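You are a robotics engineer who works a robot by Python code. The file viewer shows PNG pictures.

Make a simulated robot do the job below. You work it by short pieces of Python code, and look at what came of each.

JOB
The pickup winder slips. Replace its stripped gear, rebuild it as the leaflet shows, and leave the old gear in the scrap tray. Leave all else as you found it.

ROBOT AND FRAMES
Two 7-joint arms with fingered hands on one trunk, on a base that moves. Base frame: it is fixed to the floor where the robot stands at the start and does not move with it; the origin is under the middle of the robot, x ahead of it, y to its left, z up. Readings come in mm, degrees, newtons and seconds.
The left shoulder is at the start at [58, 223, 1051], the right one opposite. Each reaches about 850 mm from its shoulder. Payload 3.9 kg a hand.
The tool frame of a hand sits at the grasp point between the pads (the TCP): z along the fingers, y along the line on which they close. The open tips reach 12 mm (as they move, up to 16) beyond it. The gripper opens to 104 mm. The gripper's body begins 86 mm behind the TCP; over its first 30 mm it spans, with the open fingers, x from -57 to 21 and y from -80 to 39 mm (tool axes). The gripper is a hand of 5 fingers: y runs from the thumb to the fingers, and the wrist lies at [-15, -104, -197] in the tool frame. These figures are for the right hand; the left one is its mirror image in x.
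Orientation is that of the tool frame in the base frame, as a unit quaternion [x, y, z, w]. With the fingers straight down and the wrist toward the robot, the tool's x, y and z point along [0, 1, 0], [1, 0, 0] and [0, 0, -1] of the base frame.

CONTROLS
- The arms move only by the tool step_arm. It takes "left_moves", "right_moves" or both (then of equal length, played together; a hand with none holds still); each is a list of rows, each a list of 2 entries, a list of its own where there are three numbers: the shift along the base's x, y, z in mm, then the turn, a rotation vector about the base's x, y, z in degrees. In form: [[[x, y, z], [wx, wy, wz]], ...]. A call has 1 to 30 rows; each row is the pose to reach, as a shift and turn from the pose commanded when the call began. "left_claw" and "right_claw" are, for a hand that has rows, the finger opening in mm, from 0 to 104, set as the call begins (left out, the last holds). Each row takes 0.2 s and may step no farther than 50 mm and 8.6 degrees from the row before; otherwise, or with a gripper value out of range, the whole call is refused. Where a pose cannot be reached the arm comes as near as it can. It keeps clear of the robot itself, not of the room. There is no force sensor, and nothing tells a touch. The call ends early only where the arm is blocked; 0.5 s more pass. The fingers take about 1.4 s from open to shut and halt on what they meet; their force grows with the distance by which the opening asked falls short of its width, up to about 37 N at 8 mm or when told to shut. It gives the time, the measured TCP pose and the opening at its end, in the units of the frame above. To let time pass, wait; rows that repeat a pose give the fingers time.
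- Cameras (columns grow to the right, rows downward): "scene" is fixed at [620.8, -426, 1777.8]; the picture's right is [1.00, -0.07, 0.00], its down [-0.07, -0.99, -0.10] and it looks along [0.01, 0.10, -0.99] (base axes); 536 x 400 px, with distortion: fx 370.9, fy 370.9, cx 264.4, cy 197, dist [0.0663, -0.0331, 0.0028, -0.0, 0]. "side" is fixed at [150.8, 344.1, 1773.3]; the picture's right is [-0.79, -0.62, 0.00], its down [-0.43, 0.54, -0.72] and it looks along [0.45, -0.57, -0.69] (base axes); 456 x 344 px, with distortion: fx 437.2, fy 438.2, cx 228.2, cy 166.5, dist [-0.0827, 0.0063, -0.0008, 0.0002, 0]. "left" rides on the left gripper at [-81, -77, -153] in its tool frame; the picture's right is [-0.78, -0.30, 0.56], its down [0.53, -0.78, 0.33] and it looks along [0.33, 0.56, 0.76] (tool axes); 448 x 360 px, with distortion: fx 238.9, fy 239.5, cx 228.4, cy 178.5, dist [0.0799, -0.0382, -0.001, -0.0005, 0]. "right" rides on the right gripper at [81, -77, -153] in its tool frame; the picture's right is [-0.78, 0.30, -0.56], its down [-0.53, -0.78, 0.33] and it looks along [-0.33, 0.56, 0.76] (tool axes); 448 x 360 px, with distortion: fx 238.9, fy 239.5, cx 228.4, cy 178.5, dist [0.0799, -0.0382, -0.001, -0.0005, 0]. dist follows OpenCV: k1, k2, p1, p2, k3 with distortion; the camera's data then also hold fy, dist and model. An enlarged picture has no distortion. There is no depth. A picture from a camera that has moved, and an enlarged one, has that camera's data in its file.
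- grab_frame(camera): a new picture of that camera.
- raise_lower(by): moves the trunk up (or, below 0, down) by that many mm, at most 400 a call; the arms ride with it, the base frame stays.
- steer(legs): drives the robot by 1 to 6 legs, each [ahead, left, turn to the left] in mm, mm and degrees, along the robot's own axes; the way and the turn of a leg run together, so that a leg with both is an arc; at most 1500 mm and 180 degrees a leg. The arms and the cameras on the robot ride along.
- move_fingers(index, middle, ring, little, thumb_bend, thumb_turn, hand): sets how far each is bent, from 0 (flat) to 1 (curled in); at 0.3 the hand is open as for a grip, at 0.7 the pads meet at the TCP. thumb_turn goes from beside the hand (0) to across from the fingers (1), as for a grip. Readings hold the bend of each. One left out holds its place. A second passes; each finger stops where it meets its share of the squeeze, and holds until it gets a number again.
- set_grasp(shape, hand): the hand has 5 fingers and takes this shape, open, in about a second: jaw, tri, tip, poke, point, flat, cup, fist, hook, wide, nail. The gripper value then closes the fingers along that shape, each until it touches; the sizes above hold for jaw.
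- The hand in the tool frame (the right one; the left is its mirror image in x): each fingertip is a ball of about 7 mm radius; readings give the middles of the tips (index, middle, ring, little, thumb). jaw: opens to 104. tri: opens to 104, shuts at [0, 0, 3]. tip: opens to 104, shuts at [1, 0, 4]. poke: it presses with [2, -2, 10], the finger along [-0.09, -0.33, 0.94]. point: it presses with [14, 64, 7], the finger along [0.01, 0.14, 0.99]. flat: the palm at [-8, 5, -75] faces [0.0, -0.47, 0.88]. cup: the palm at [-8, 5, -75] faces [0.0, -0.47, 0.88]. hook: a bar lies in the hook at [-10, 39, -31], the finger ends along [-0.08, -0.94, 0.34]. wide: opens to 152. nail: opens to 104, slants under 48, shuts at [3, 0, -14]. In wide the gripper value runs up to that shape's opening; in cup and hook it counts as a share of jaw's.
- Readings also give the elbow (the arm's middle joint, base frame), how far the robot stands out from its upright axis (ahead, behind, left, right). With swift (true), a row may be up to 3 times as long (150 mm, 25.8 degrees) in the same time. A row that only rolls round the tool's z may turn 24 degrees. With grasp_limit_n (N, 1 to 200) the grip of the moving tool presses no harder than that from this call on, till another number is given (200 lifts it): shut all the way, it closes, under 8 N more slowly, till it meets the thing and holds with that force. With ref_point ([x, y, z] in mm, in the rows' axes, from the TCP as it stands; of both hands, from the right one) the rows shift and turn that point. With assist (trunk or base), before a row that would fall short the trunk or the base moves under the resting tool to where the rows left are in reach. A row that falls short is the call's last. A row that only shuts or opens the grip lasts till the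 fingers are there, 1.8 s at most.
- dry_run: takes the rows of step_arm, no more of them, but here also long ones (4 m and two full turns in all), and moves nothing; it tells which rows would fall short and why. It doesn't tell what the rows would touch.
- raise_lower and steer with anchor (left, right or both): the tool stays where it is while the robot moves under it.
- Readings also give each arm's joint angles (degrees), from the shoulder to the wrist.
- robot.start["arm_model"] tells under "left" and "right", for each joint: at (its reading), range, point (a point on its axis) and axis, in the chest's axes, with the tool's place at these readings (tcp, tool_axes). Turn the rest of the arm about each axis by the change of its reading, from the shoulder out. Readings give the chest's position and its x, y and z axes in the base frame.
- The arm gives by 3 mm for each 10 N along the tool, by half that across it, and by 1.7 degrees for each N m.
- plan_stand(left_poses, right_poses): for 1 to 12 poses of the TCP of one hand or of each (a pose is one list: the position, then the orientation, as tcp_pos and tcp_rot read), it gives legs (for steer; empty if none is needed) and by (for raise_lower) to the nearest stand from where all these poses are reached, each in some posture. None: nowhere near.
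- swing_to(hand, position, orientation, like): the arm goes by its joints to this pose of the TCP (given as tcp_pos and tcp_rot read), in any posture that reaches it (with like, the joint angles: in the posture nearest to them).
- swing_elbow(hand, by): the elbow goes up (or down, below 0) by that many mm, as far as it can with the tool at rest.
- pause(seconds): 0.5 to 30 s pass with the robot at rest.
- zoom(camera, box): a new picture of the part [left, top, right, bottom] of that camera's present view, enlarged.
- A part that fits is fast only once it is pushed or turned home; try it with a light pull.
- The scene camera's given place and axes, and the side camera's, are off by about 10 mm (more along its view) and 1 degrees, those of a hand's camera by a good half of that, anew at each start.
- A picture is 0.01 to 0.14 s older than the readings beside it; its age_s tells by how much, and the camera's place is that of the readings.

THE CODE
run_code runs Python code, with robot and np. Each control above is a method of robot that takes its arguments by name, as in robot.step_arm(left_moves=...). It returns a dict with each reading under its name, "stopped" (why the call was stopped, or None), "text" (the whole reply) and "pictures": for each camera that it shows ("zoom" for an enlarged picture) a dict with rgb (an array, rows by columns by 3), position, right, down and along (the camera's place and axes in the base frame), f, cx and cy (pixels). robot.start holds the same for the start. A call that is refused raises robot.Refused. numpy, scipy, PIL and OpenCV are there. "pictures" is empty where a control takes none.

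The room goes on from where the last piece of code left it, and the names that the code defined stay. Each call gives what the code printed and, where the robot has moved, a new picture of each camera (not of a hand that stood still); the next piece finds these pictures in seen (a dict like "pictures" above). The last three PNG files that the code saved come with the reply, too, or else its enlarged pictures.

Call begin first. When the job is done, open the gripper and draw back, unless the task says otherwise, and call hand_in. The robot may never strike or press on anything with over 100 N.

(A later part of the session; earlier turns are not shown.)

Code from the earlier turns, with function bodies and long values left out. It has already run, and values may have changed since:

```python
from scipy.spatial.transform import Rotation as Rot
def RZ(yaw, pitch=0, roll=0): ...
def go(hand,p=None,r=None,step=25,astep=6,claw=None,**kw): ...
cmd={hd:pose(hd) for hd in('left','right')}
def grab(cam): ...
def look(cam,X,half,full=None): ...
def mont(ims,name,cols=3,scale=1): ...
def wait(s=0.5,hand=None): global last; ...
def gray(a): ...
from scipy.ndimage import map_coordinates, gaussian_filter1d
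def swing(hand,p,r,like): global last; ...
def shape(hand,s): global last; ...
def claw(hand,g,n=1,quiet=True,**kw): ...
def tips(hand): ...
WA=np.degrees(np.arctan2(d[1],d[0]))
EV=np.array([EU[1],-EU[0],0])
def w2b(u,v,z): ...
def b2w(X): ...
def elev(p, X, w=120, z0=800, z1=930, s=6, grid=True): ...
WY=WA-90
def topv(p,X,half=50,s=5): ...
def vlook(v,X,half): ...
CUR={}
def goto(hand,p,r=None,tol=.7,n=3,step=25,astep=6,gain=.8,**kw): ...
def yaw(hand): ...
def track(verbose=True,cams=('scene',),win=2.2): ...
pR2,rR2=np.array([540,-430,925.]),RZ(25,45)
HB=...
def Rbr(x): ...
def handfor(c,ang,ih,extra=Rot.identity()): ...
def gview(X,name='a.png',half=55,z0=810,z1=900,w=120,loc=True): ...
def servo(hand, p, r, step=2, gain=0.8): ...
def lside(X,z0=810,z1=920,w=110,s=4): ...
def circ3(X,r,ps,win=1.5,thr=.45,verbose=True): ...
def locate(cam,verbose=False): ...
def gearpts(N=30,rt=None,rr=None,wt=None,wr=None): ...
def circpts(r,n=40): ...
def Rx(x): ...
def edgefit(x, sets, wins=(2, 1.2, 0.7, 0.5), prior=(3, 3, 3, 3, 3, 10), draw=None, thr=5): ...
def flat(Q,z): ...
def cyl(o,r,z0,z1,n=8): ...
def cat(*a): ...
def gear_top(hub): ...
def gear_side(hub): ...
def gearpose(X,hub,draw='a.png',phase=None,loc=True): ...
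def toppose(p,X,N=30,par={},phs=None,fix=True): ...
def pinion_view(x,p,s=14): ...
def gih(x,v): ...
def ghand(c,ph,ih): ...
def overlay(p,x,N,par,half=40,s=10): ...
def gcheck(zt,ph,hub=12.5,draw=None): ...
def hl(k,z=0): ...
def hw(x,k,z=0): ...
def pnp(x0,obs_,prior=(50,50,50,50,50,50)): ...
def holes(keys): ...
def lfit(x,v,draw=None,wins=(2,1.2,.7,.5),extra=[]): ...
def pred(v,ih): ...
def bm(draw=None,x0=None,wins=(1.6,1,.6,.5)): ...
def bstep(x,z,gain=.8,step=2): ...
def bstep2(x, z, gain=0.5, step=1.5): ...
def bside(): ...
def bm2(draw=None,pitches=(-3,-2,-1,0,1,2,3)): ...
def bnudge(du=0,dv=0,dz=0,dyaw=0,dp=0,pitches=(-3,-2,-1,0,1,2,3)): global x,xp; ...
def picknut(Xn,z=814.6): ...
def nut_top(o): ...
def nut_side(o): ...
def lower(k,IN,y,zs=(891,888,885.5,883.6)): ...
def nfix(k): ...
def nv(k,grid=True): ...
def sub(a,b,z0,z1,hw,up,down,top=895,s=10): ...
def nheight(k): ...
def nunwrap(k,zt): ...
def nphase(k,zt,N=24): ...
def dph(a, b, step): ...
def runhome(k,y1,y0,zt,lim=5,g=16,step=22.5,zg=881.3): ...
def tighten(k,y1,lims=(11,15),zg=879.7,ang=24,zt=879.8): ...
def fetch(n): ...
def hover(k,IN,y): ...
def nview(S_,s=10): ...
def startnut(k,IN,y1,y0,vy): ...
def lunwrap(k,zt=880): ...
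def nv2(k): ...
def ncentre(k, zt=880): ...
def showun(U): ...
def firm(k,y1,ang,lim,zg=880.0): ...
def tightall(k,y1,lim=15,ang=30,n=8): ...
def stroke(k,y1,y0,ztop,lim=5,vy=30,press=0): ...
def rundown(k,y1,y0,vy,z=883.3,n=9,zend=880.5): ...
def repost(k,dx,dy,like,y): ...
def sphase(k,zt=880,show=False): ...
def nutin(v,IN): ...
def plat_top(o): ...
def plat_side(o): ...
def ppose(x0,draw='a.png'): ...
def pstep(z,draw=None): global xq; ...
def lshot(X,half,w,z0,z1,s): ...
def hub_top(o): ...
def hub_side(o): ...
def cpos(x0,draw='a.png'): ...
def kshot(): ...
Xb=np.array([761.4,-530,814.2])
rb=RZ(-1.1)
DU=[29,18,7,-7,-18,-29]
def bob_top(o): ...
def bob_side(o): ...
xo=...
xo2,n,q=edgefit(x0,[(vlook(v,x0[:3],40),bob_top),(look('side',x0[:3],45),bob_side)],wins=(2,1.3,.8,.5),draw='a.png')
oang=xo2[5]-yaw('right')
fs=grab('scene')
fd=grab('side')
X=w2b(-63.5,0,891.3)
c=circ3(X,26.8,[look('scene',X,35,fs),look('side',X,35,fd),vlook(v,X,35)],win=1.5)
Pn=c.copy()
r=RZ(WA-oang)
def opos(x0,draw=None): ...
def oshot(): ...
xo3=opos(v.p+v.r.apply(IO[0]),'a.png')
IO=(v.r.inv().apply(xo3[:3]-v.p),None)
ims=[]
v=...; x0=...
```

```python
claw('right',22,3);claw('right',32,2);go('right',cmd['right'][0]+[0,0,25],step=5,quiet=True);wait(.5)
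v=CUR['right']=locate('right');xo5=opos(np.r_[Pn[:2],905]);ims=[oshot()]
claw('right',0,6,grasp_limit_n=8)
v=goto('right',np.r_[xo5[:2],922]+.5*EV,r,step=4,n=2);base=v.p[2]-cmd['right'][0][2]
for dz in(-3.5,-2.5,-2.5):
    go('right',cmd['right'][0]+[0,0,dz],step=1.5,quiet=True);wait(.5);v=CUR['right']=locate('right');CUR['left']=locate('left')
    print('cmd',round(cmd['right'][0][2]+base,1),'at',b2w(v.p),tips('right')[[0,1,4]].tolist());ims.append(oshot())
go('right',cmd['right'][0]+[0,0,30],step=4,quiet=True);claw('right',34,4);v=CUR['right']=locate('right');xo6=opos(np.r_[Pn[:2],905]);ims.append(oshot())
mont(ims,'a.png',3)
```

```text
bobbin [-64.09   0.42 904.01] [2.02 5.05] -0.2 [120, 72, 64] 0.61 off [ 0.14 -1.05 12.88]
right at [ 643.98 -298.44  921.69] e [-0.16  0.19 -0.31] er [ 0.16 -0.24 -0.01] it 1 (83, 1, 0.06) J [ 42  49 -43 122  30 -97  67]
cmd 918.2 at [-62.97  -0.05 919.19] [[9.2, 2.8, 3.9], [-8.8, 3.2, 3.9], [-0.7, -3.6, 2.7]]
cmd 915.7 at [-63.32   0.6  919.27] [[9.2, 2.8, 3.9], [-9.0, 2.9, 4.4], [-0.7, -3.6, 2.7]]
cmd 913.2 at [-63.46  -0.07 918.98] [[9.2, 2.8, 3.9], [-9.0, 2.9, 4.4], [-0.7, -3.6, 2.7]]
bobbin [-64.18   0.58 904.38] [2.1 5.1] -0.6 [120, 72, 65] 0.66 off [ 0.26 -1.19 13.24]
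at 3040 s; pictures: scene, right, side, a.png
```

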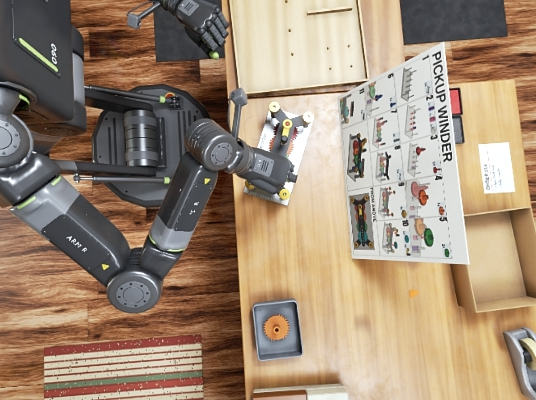

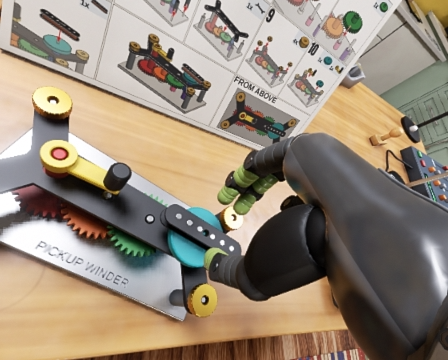

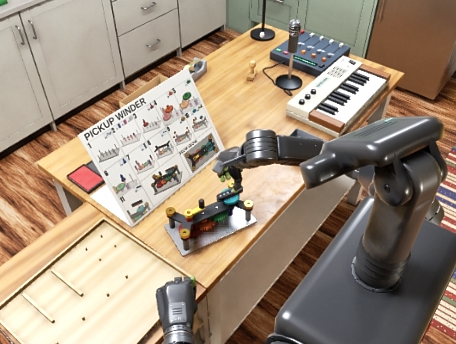

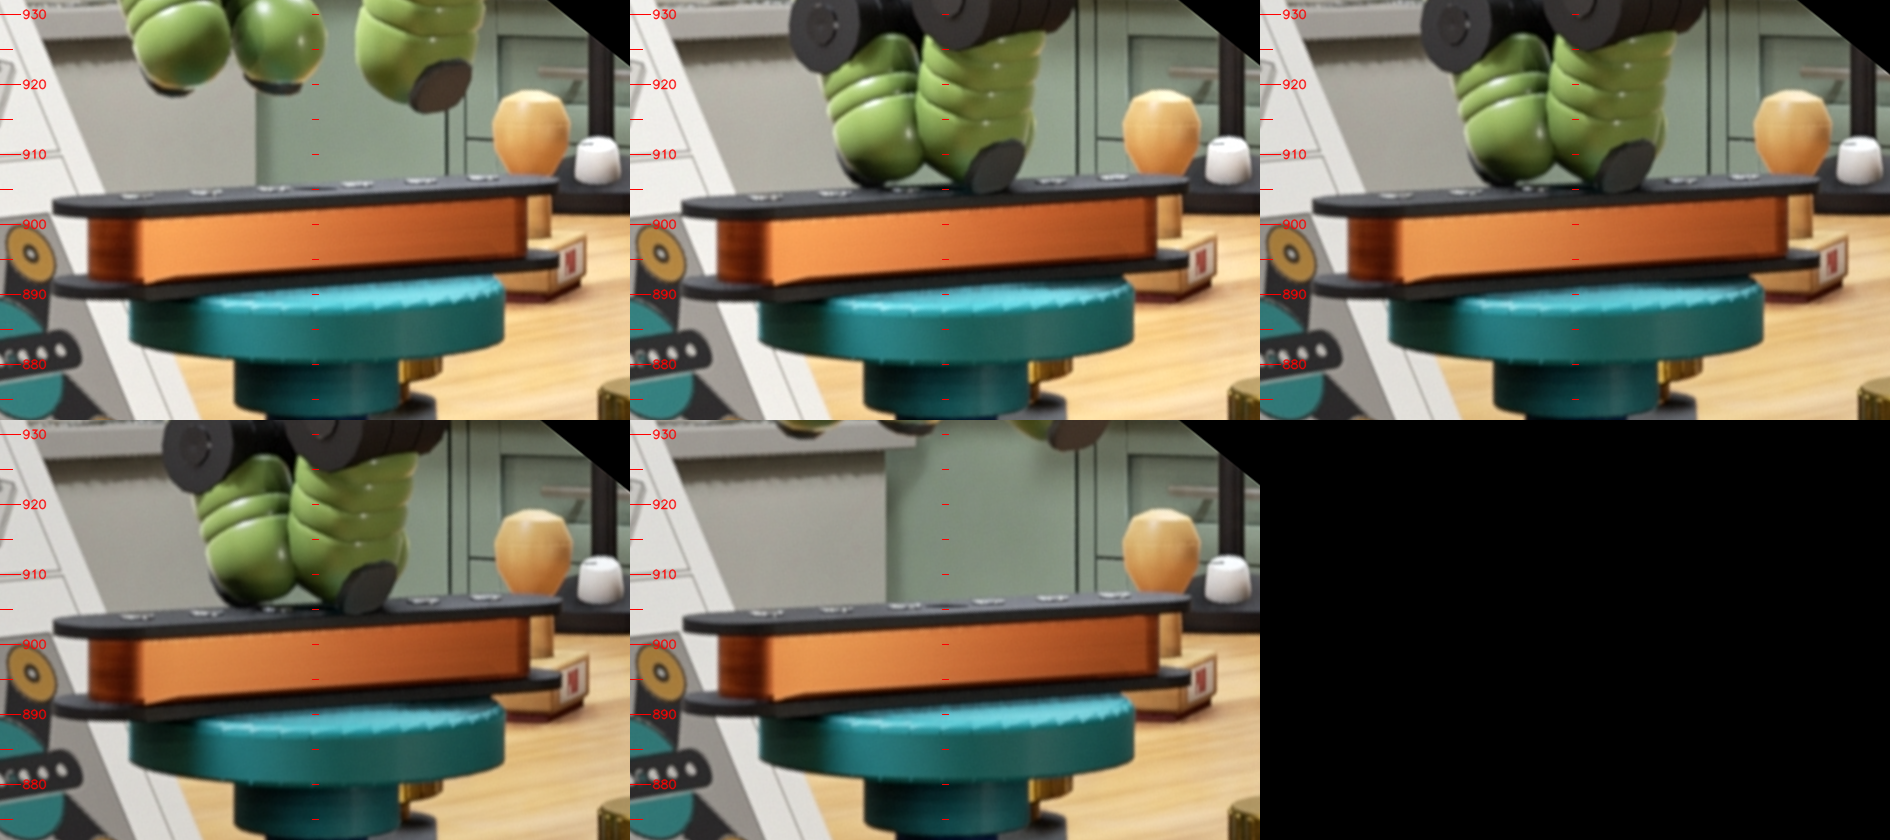

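```python
go('right',[650,-330,975],RZ(WY),quiet=True);track();fs=grab('scene');fd=grab('side');v=CUR['right']=locate('right')
Kx=w2b(22.5,0,915.8);c=circ3(Kx,5.5,[look('scene',Kx,25,fs),look('side',Kx,25,fd),vlook(v,Kx,25)],win=2.5,thr=.35);print(b2w(c));Kx=c
Hx=w2b(63.5,0,Kx[2]);kr=np.linalg.norm(Kx-Hx);k0=np.degrees(np.arctan2(*(Kx-Hx)[[1,0]]));print(kr,k0-WA)
claw('right',28,3,grasp_limit_n=4)
go('right',[Kx[0],Kx[1],960],RZ(WY),quiet=True);goto('right',[Kx[0],Kx[1],932],RZ(WY),n=1,step=8);v=goto('right',[Kx[0],Kx[1],Kx[2]-1.5],RZ(WY),n=2,step=4)
def bang():
    p=look('scene',w2b(-63.5,0,905),60);return topv(p,w2b(-63.5,0,905),55,3.5),look('side',w2b(-30,0,890),75)
t0=bang();claw('right',18,2,grasp_limit_n=4);claw('right',4,4,grasp_limit_n=4);print(tips('right')[[0,1,4]].tolist());T=[t0,bang()]
p0,r0=cmd['right']
def crank(a):
    Rz=Rot.from_euler('z',a,degrees=True);H=np.r_[Hx[:2],p0[2]]+(p0-np.r_[Kx[:2],p0[2]]);go('right',H+Rz.apply(p0-H),Rz*r0,step=1,astep=1.5,quiet=True);wait(1)
for a in(4,8):
    crank(a);T.append(bang())
mont([t[0] for t in T]+[t[1] for t in T],'a.png',4);track()
```

```text
winder [ 0.22 -0.16] -0.84 ['FL', 'NL'] res 0.0
circ3 [ 678.21 -219.17  916.14] [0.15 0.07 0.17] [(np.float64(5.42), 1.0), (np.float64(5.79), 0.75), (np.float64(5.41), 1.0)]
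[ 22.29   3.81 916.14]
41.38498081668696 -174.7199397745574
right at [ 678.06 -219.68  931.68] e [-0.15 -0.52 -0.32] er [-0.03  0.04 -0.03] it 1 (107, 2, 0.05) J [  51   34  -50  114   25 -105   70]
right at [ 678.88 -218.51  914.8 ] e [0.68 0.65 0.17] er [-0.    0.05 -0.04] it 2 (98, 1, 0.05) J [  49   34  -50  113   23 -103   70]
[[7.3, 10.6, 4.4], [-7.9, 11.0, 3.8], [1.0, -13.4, 4.0]]
winder [ 0.38 -0.24] -0.75 ['FL', 'NL', 'FR'] res 0.06
at 3057 s; pictures: scene, right, side, a.png
```

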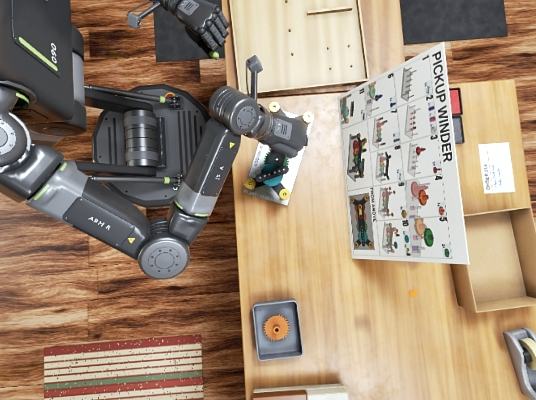

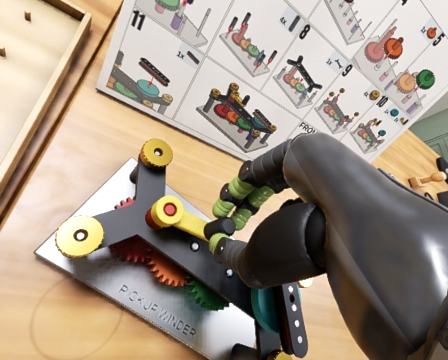

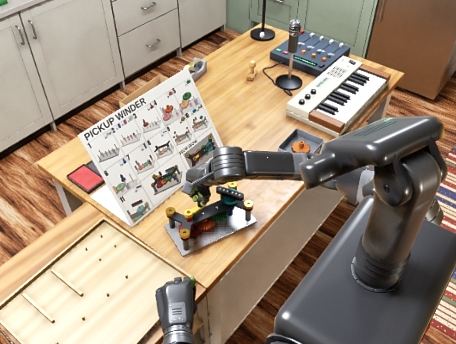

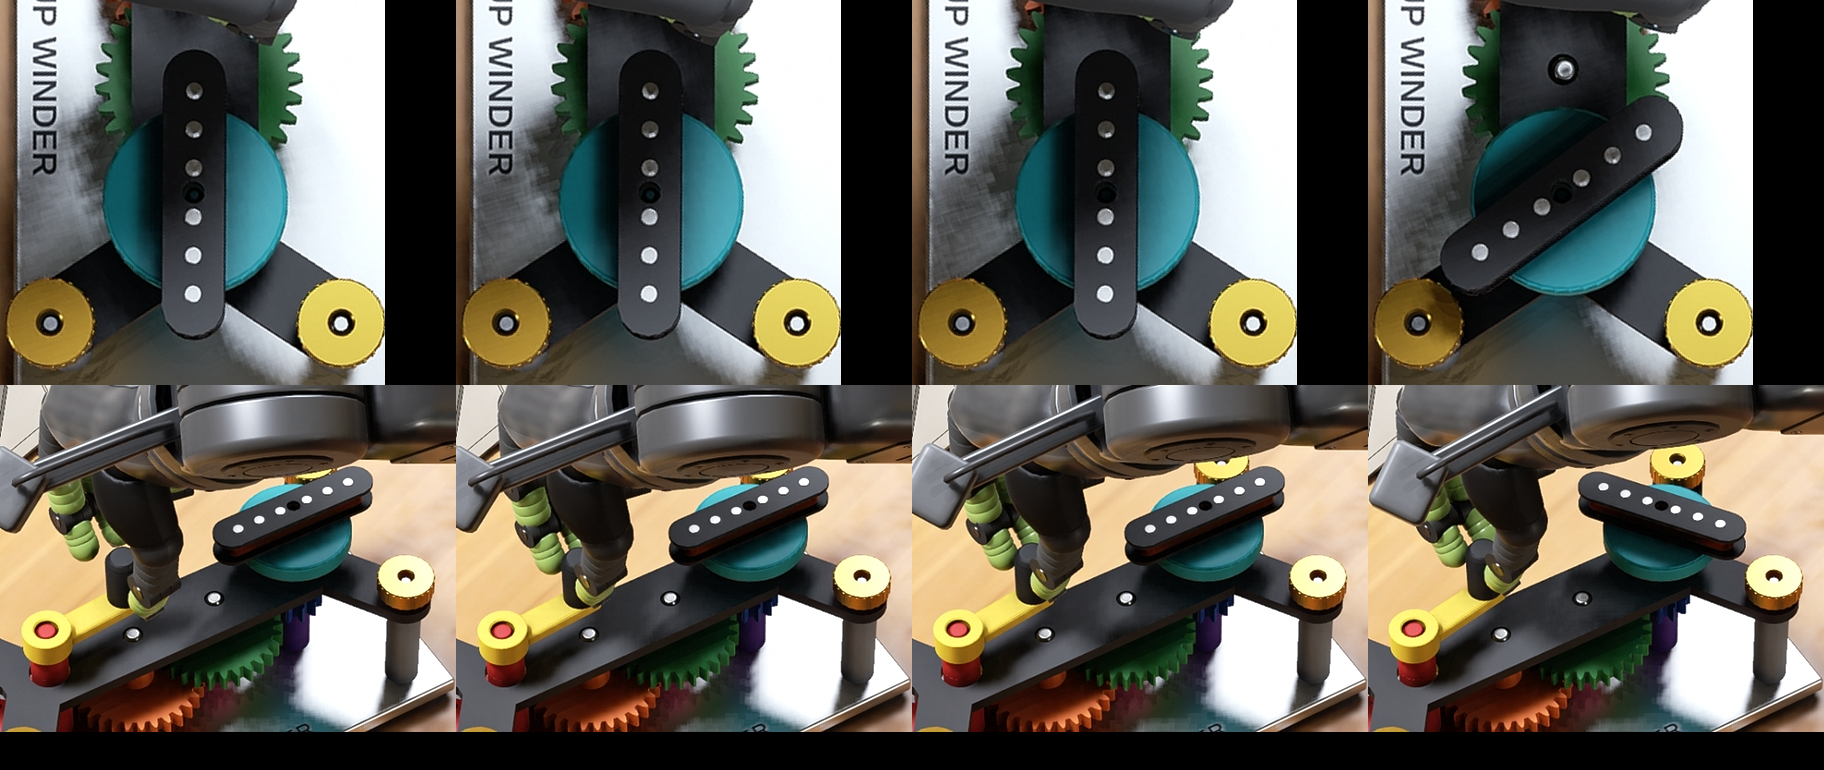

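```python
def bobang():
    im=gray(bang()[0]).astype(float);c=55*3.5-1;best=None
    for a in np.arange(-90,90,.5):
        t=np.radians(a);pts=np.array([[c-u*3.5*np.sin(t)+2,c-u*3.5*np.cos(t)+2] for u in DU]);on=map_coordinates(gaussian_filter1d(gaussian_filter1d(im,3,0),3,1),[pts[:,1],pts[:,0]],order=1).min()
        mid=np.array([[c-u*3.5*np.sin(t)+2,c-u*3.5*np.cos(t)+2] for u in(23.5,12.5,-12.5,-23.5,35,-35)]);sc=on-map_coordinates(im,[mid[:,1],mid[:,0]],order=1).max()
        if best is None or sc>best[1]:best=(a,sc)
    return best
a=8;print(bobang())
for i in range(14):
    b_=bobang()[0];print(a,b_)
    if b_>-9:break
    a-=2 if b_<-45 else .8
    crank(a)
print(bobang())
```

```text
(np.float64(-56.5), np.float64(29.23918707687747))
8 -56.5
6 -57.5
4 -55.5
2 -58.0
0 -51.0
-2 -52.0
-4 -52.5
-6 -44.5
-6.8 -43.5
-7.6 -36.5
-8.4 -17.0
-9.200000000000001 9.0
(np.float64(8.5), np.float64(-21.944980074946926))
at 3076 s; pictures: scene, right, side, 6665_zoom.png, 6667_zoom.png, 6669_zoom.png
```

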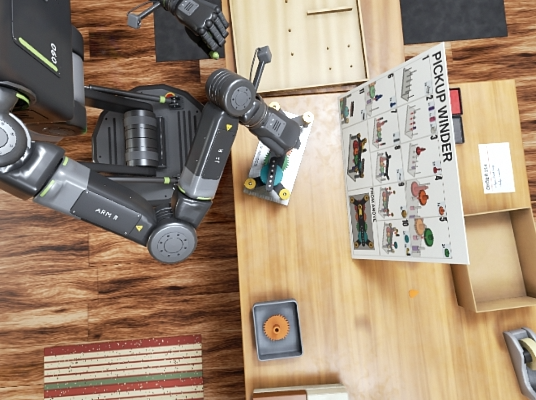

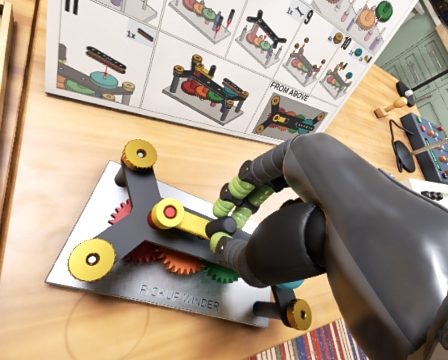

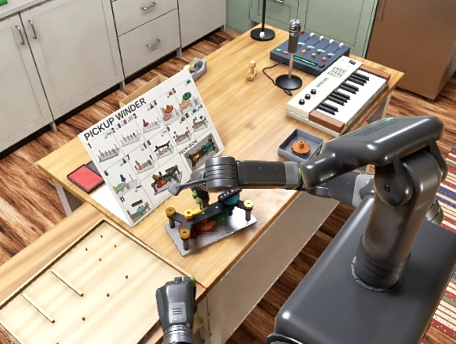

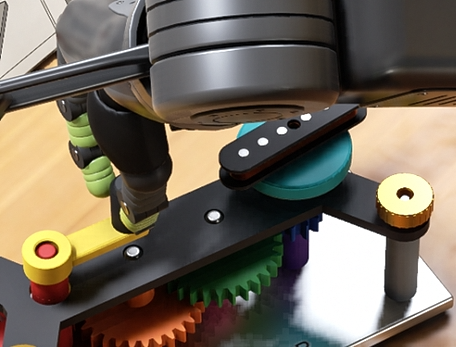

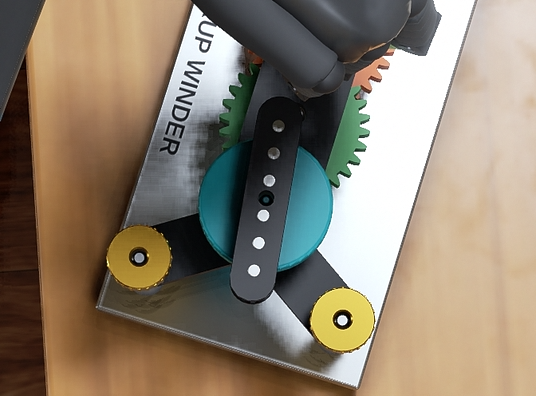

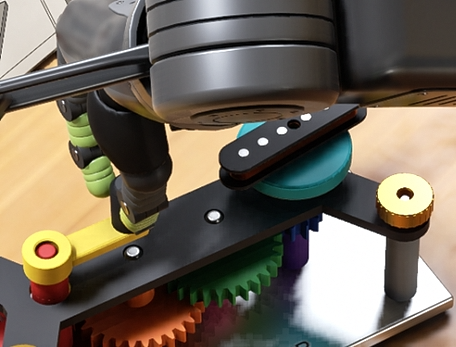

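```python
claw('right',18,3);claw('right',32,3);go('right',cmd['right'][0]+[0,0,45],step=6,quiet=True)
go('right',[600,-400,1000],RZ(0),quiet=True);go('right',[560,-480,1030],RZ(0),quiet=True)
swing('right',[540,-450,1030],rR2,[-25,40,35,120,110,-45,-60]);go('right',pR2,quiet=True);wait(1);track()
vr=CUR['right']=locate('right');vl=CUR['left']=locate('left');fs=grab('scene');fd=grab('side')
for k,X,rr in[('platter',w2b(-63.5,0,891.2),26.8),('hub',w2b(63.5,0,894.8),10.8)]+[(k,w2b(*HB[k],879.8),4.0) for k in('NL','FL','NR','FR')]:
    c=circ3(X,rr,[look('scene',X,35,fs),look('side',X,35,fd)],win=1.2,thr=.35,verbose=False);print(k,None if c is None else b2w(c))
b=vlook(vl,w2b(0,0,860),95);b2=vlook(vr,w2b(0,0,860),95)
mont([elev(b,w2b(0,0,0),250,795,930,7),elev(b2,w2b(-20,0,0),250,795,930,7)],'a.png',1)
s0=robot.start['pictures']
mont([s0['scene']['rgb'],fs['rgb'],s0['side']['rgb'],fd['rgb']],'b.png',2,1.8)
mont([look('scene',w2b(0,0,880),130,fs),look('scene',[640,-680,815],70,fs),look('side',w2b(0,0,860),120,fd),look('side',[640,-680,815],70,fd)],'c.png',2,1.7)
```

```text
None
right t 3089.0 pos [ 539.2 -450.1 1030.3] err [-0.8 -0.1  0.3] rerr [-0.14  0.2  -0.03] gap 31.8 J [-38  44  53 122 113 -42 -48]
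winder [ 0.36 -0.21] -0.76 ['FL', 'NL', 'FR'] res 0.06
platter [-63.86  -0.36 891.07]
hub [ 63.12   0.13 894.75]
NL [ 97.79 -42.93 879.93]
FL [ 97.73  42.81 879.8 ]
NR [-97.61 -43.14 879.78]
FR [-97.79  42.66 879.66]
at 3092 s; pictures: scene, right, side, a.png, b.png, c.png
```

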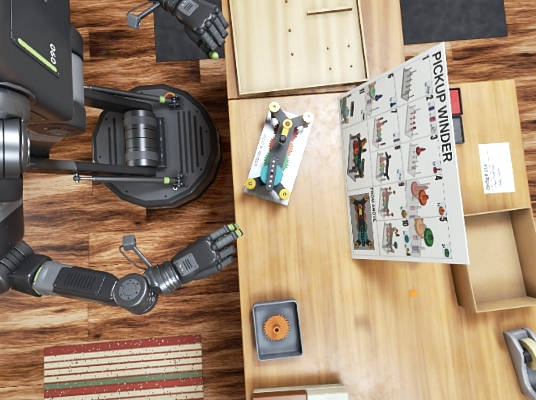

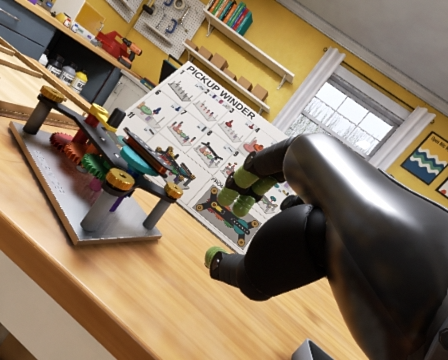

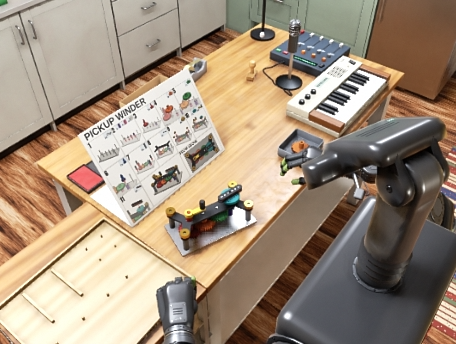

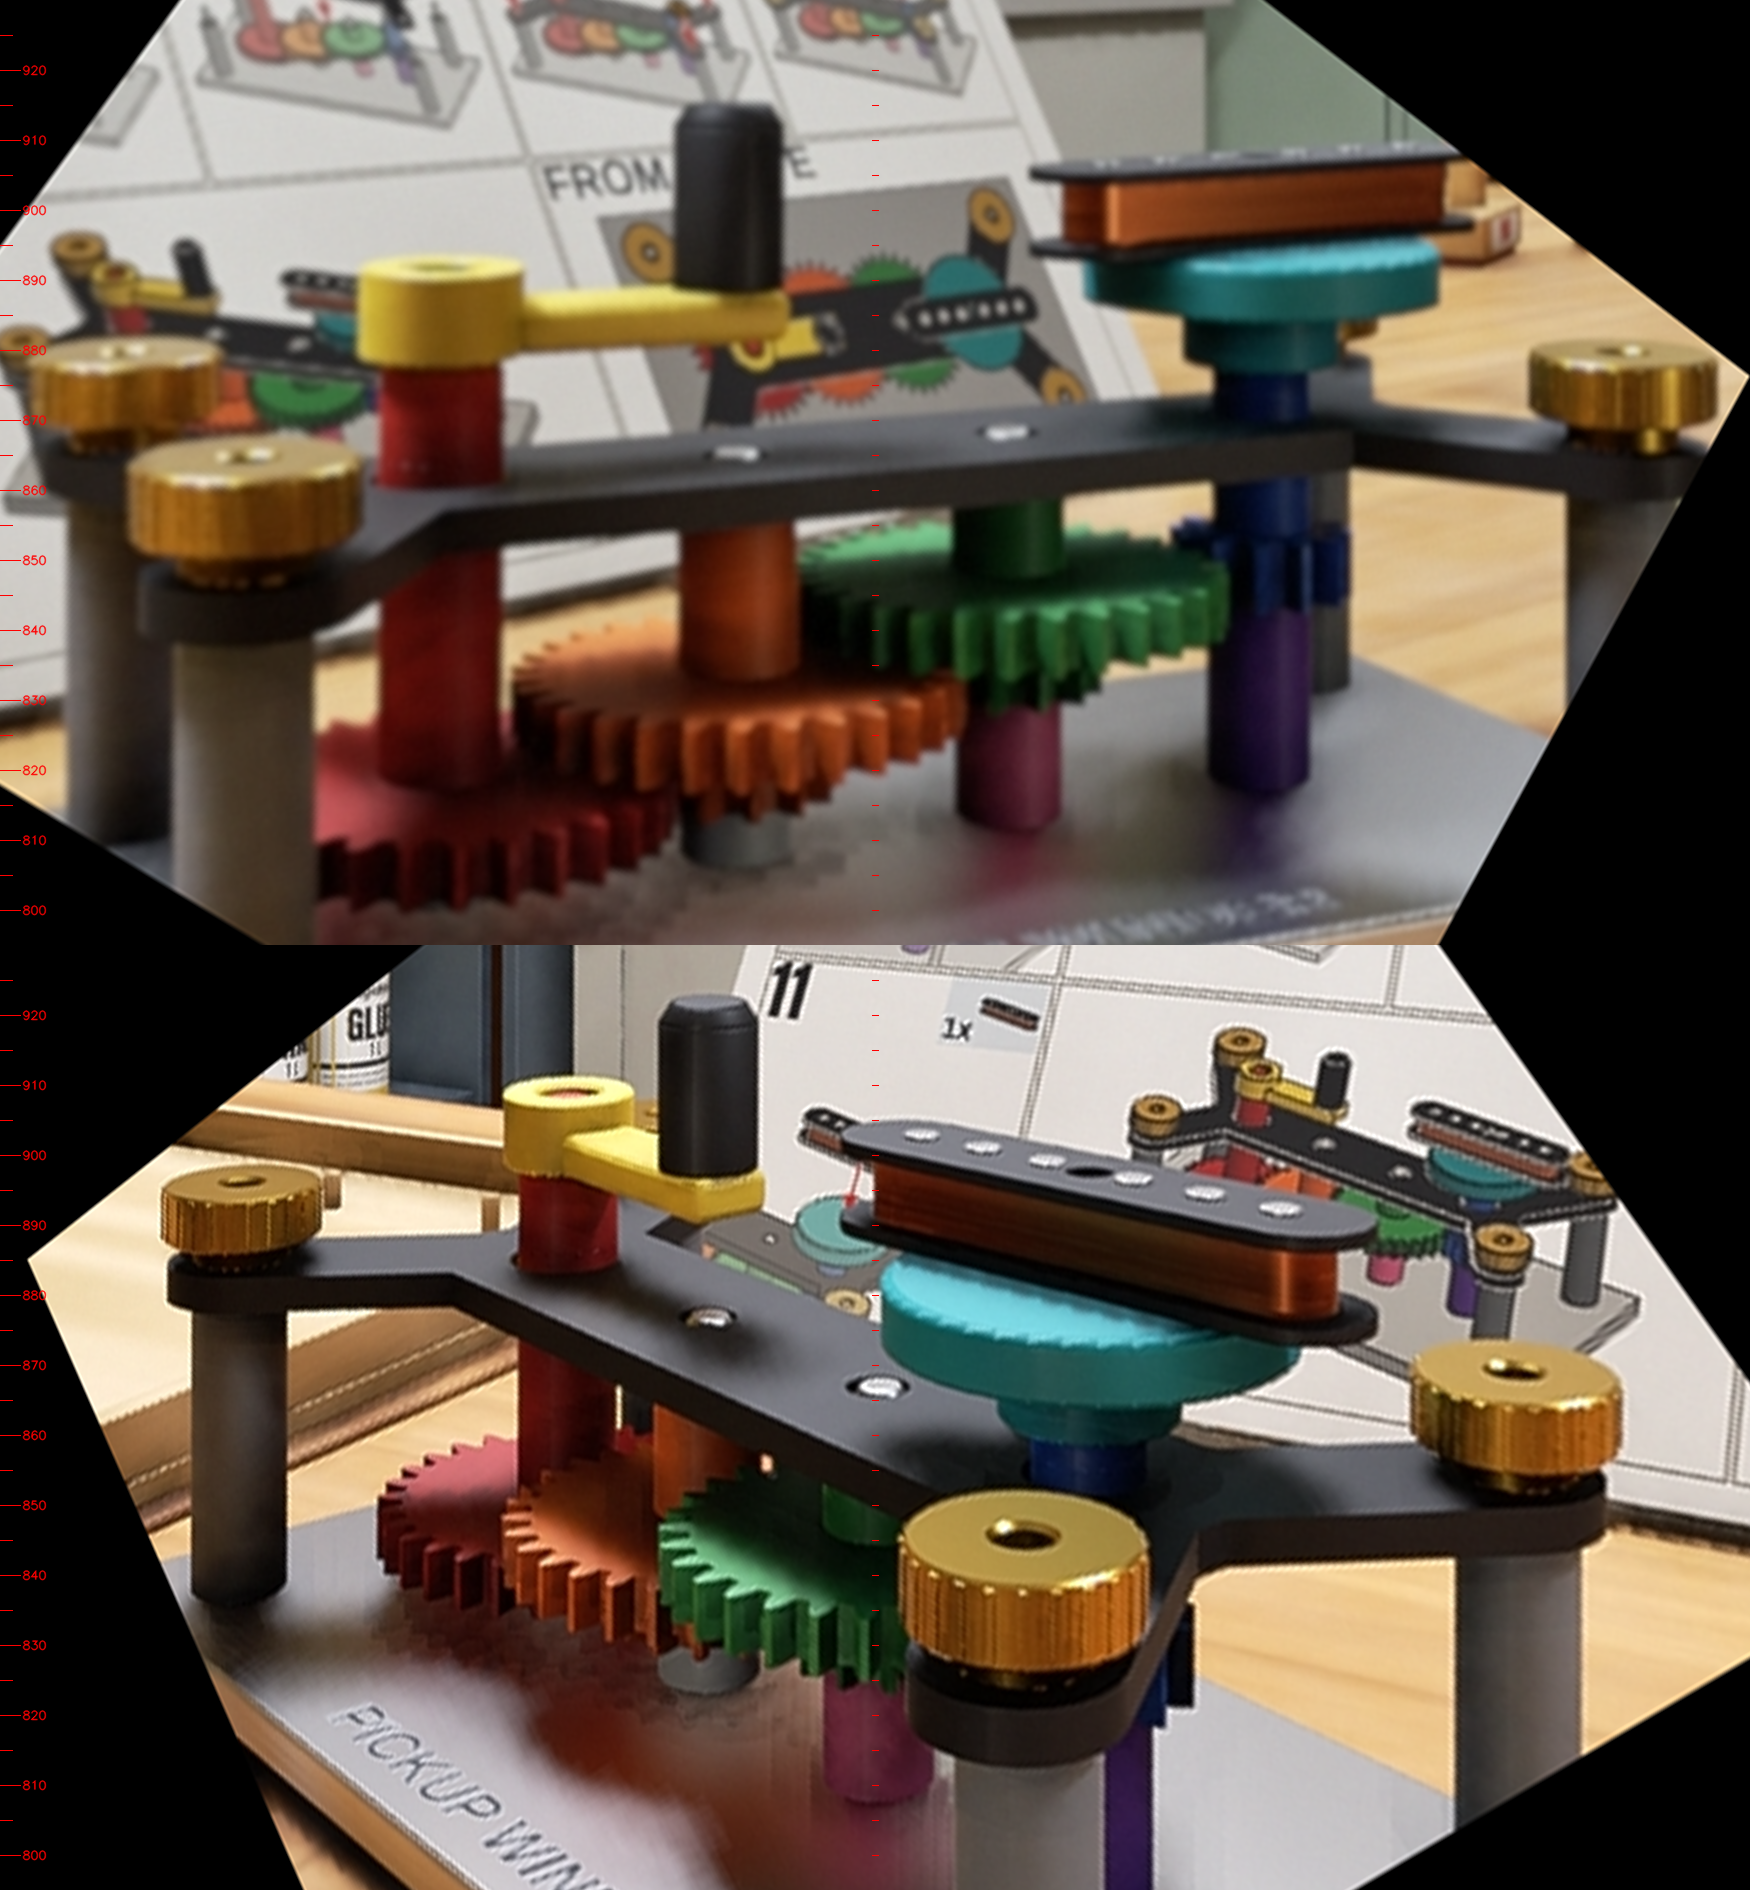

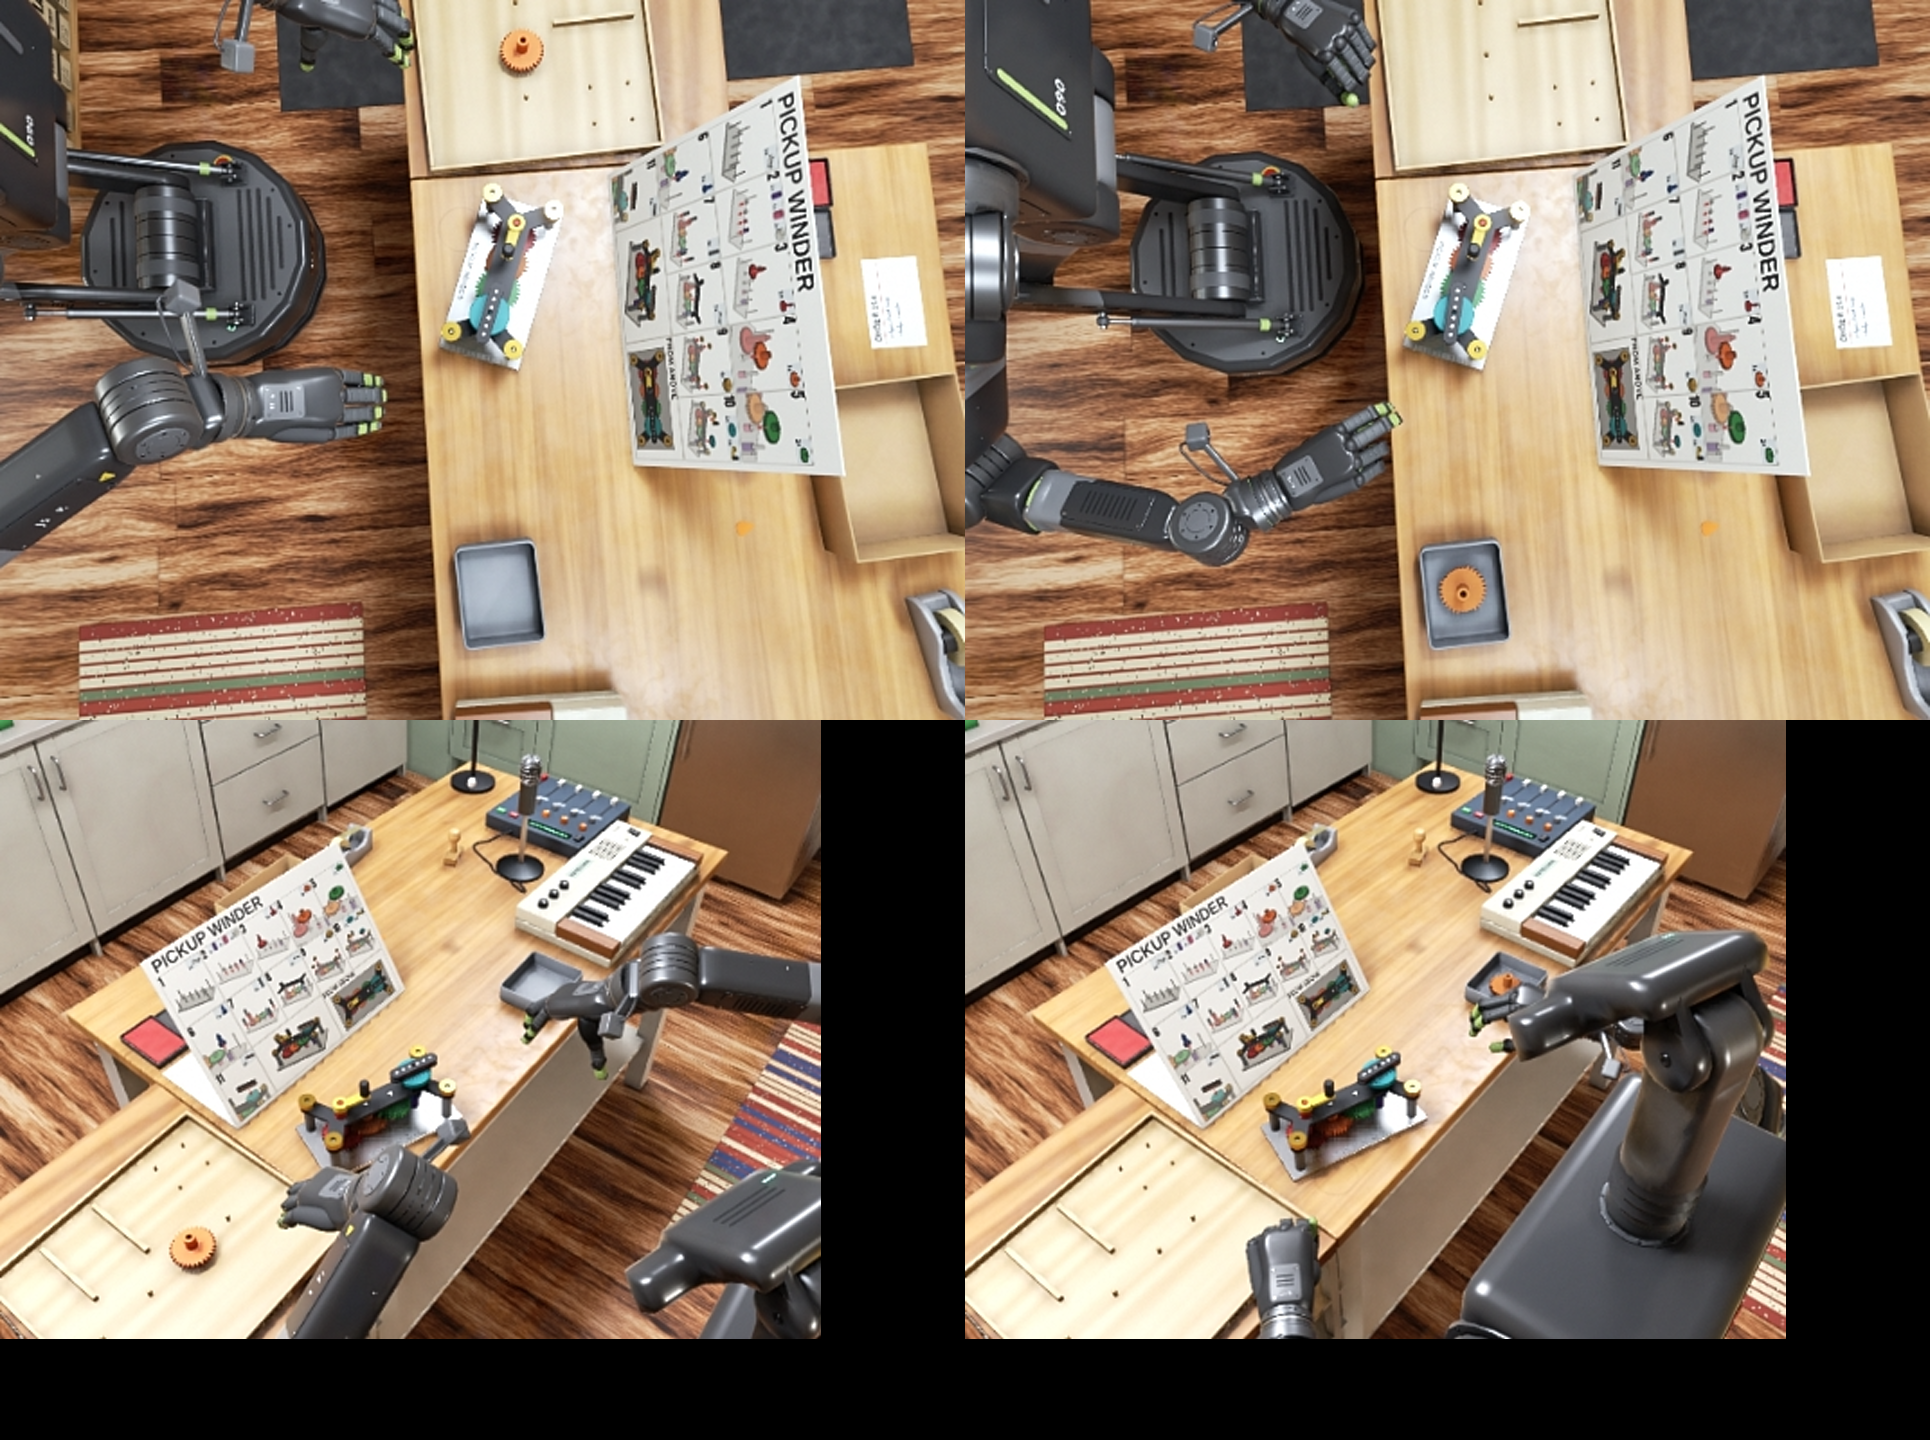

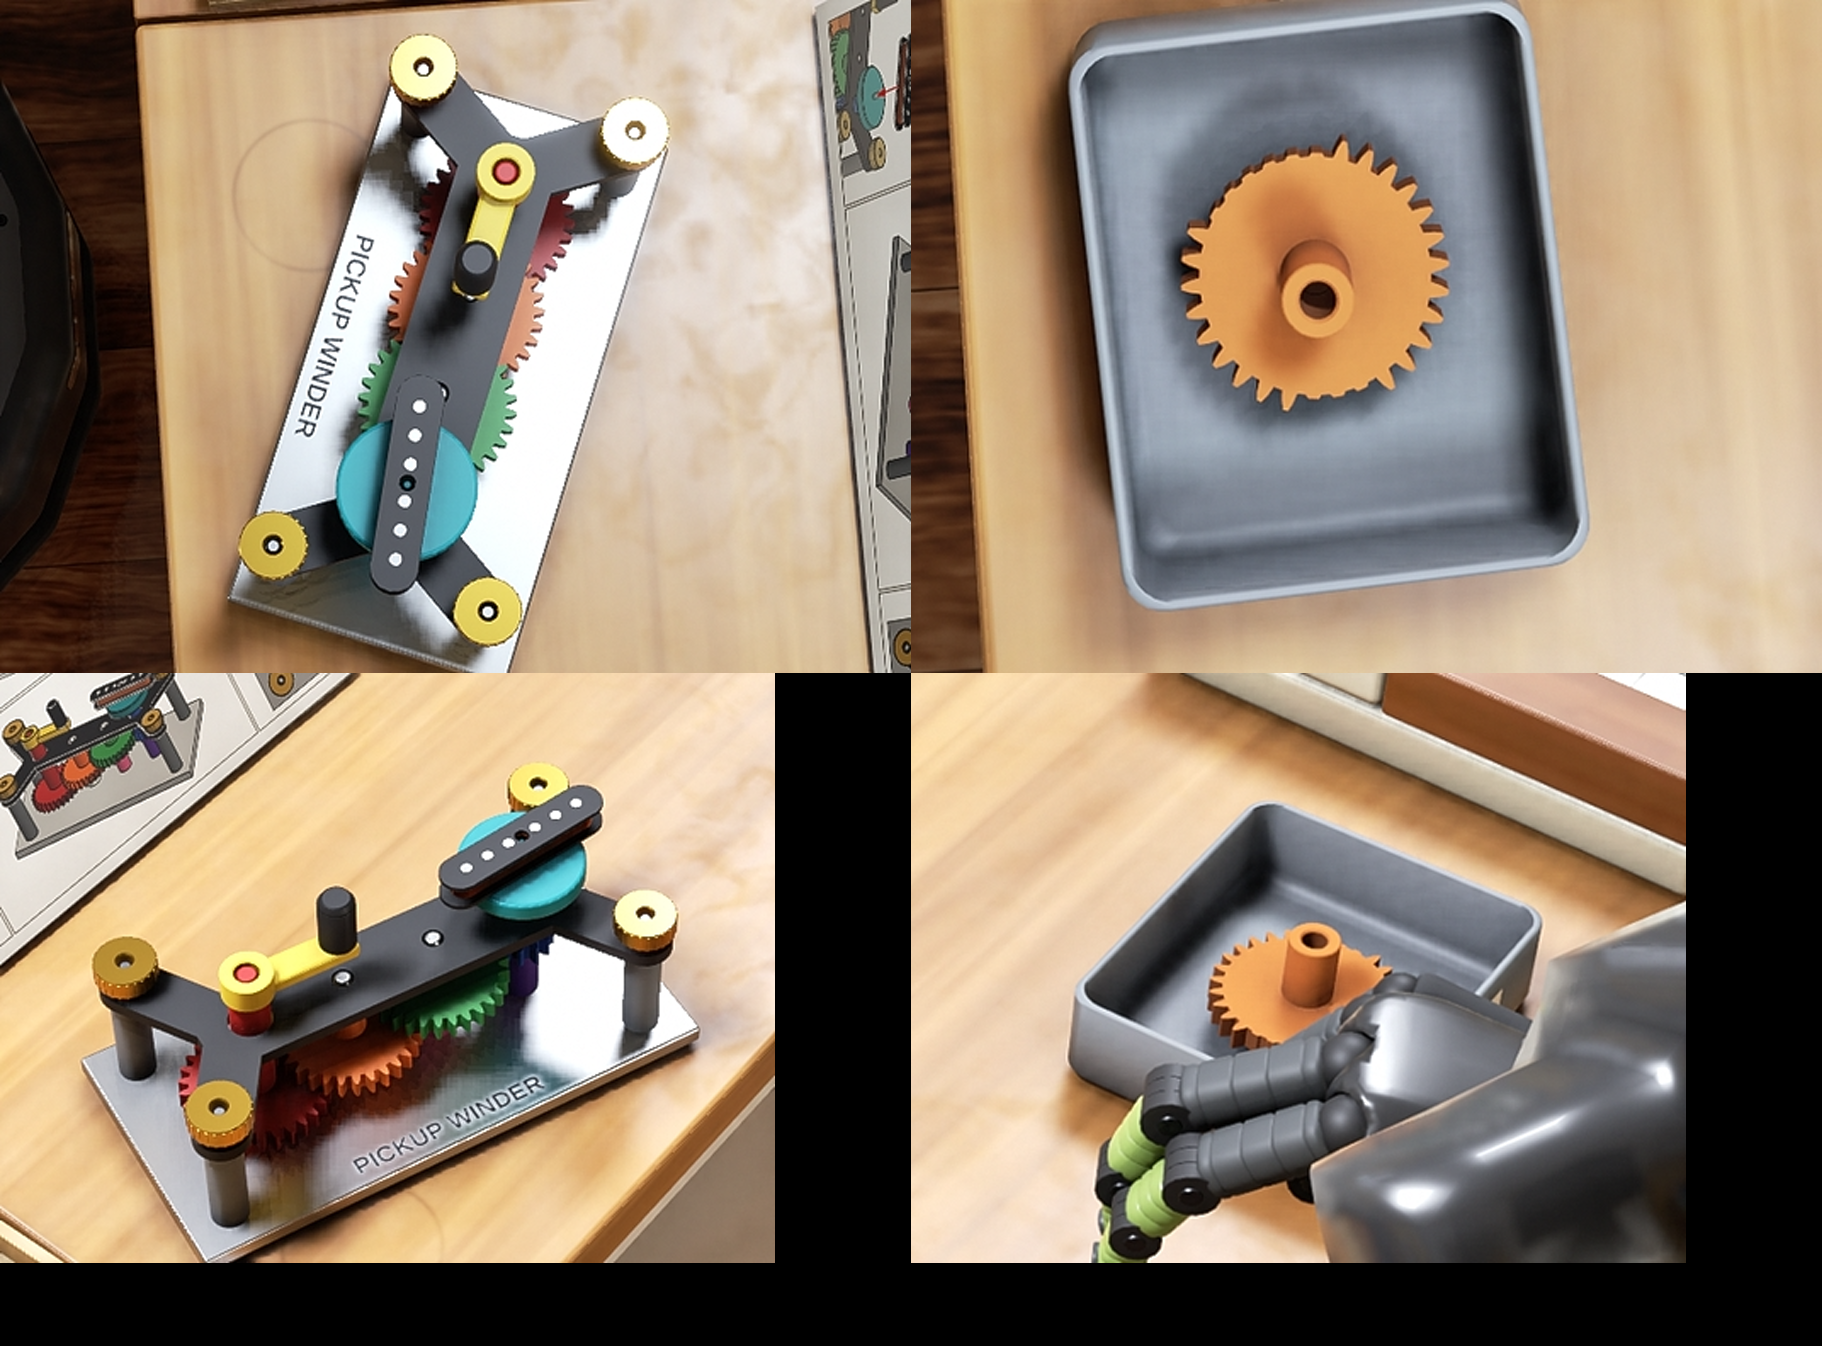

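```python
go('right',[530,-440,990],quiet=True);go('left',[560,0,975],quiet=True)
last=robot.steer(legs=[[-140,0,0]]);print(last['stopped'])
shape('left','jaw');shape('right','jaw');wait(1.5)
print(last['left_tcp_pos'],last['right_tcp_pos'],last['left_finger_gap'],last['right_finger_gap']);track()
```

```text
None
[425.3, -0.9, 974.4] [394.4, -439.4, 990.8] 97.1 97.2
winder [ 0.38 -0.25] -0.75 ['FL', 'NL', 'FR'] res 0.09
at 3101 s; pictures: scene, right, left, side, 6717_zoom.png, 6718_zoom.png
```

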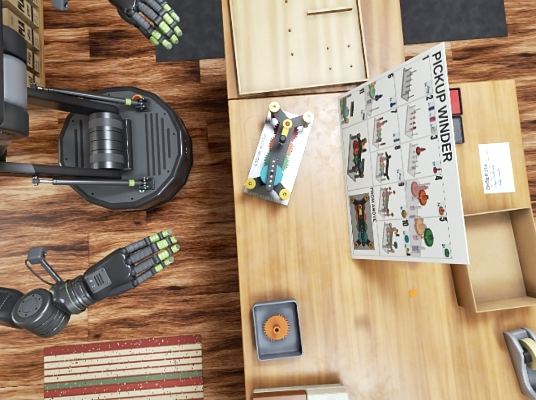

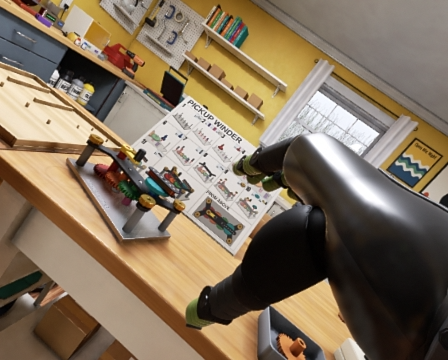

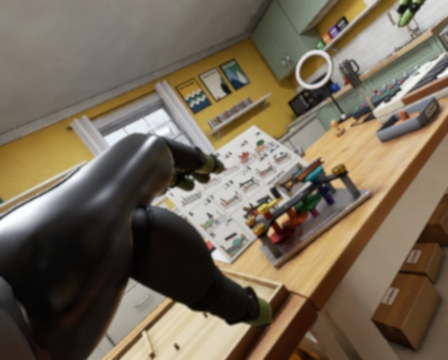

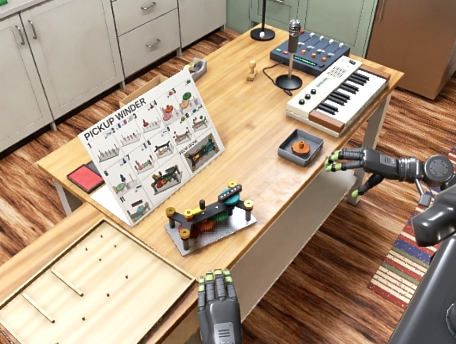

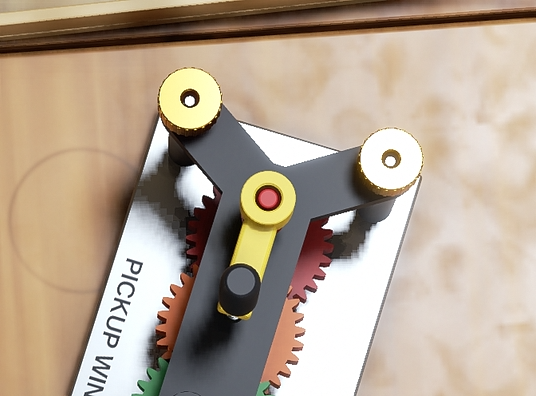

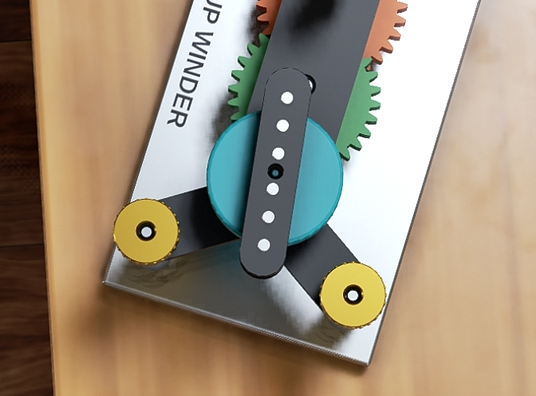

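Request:
hand_in()

```text
Handed in.
```

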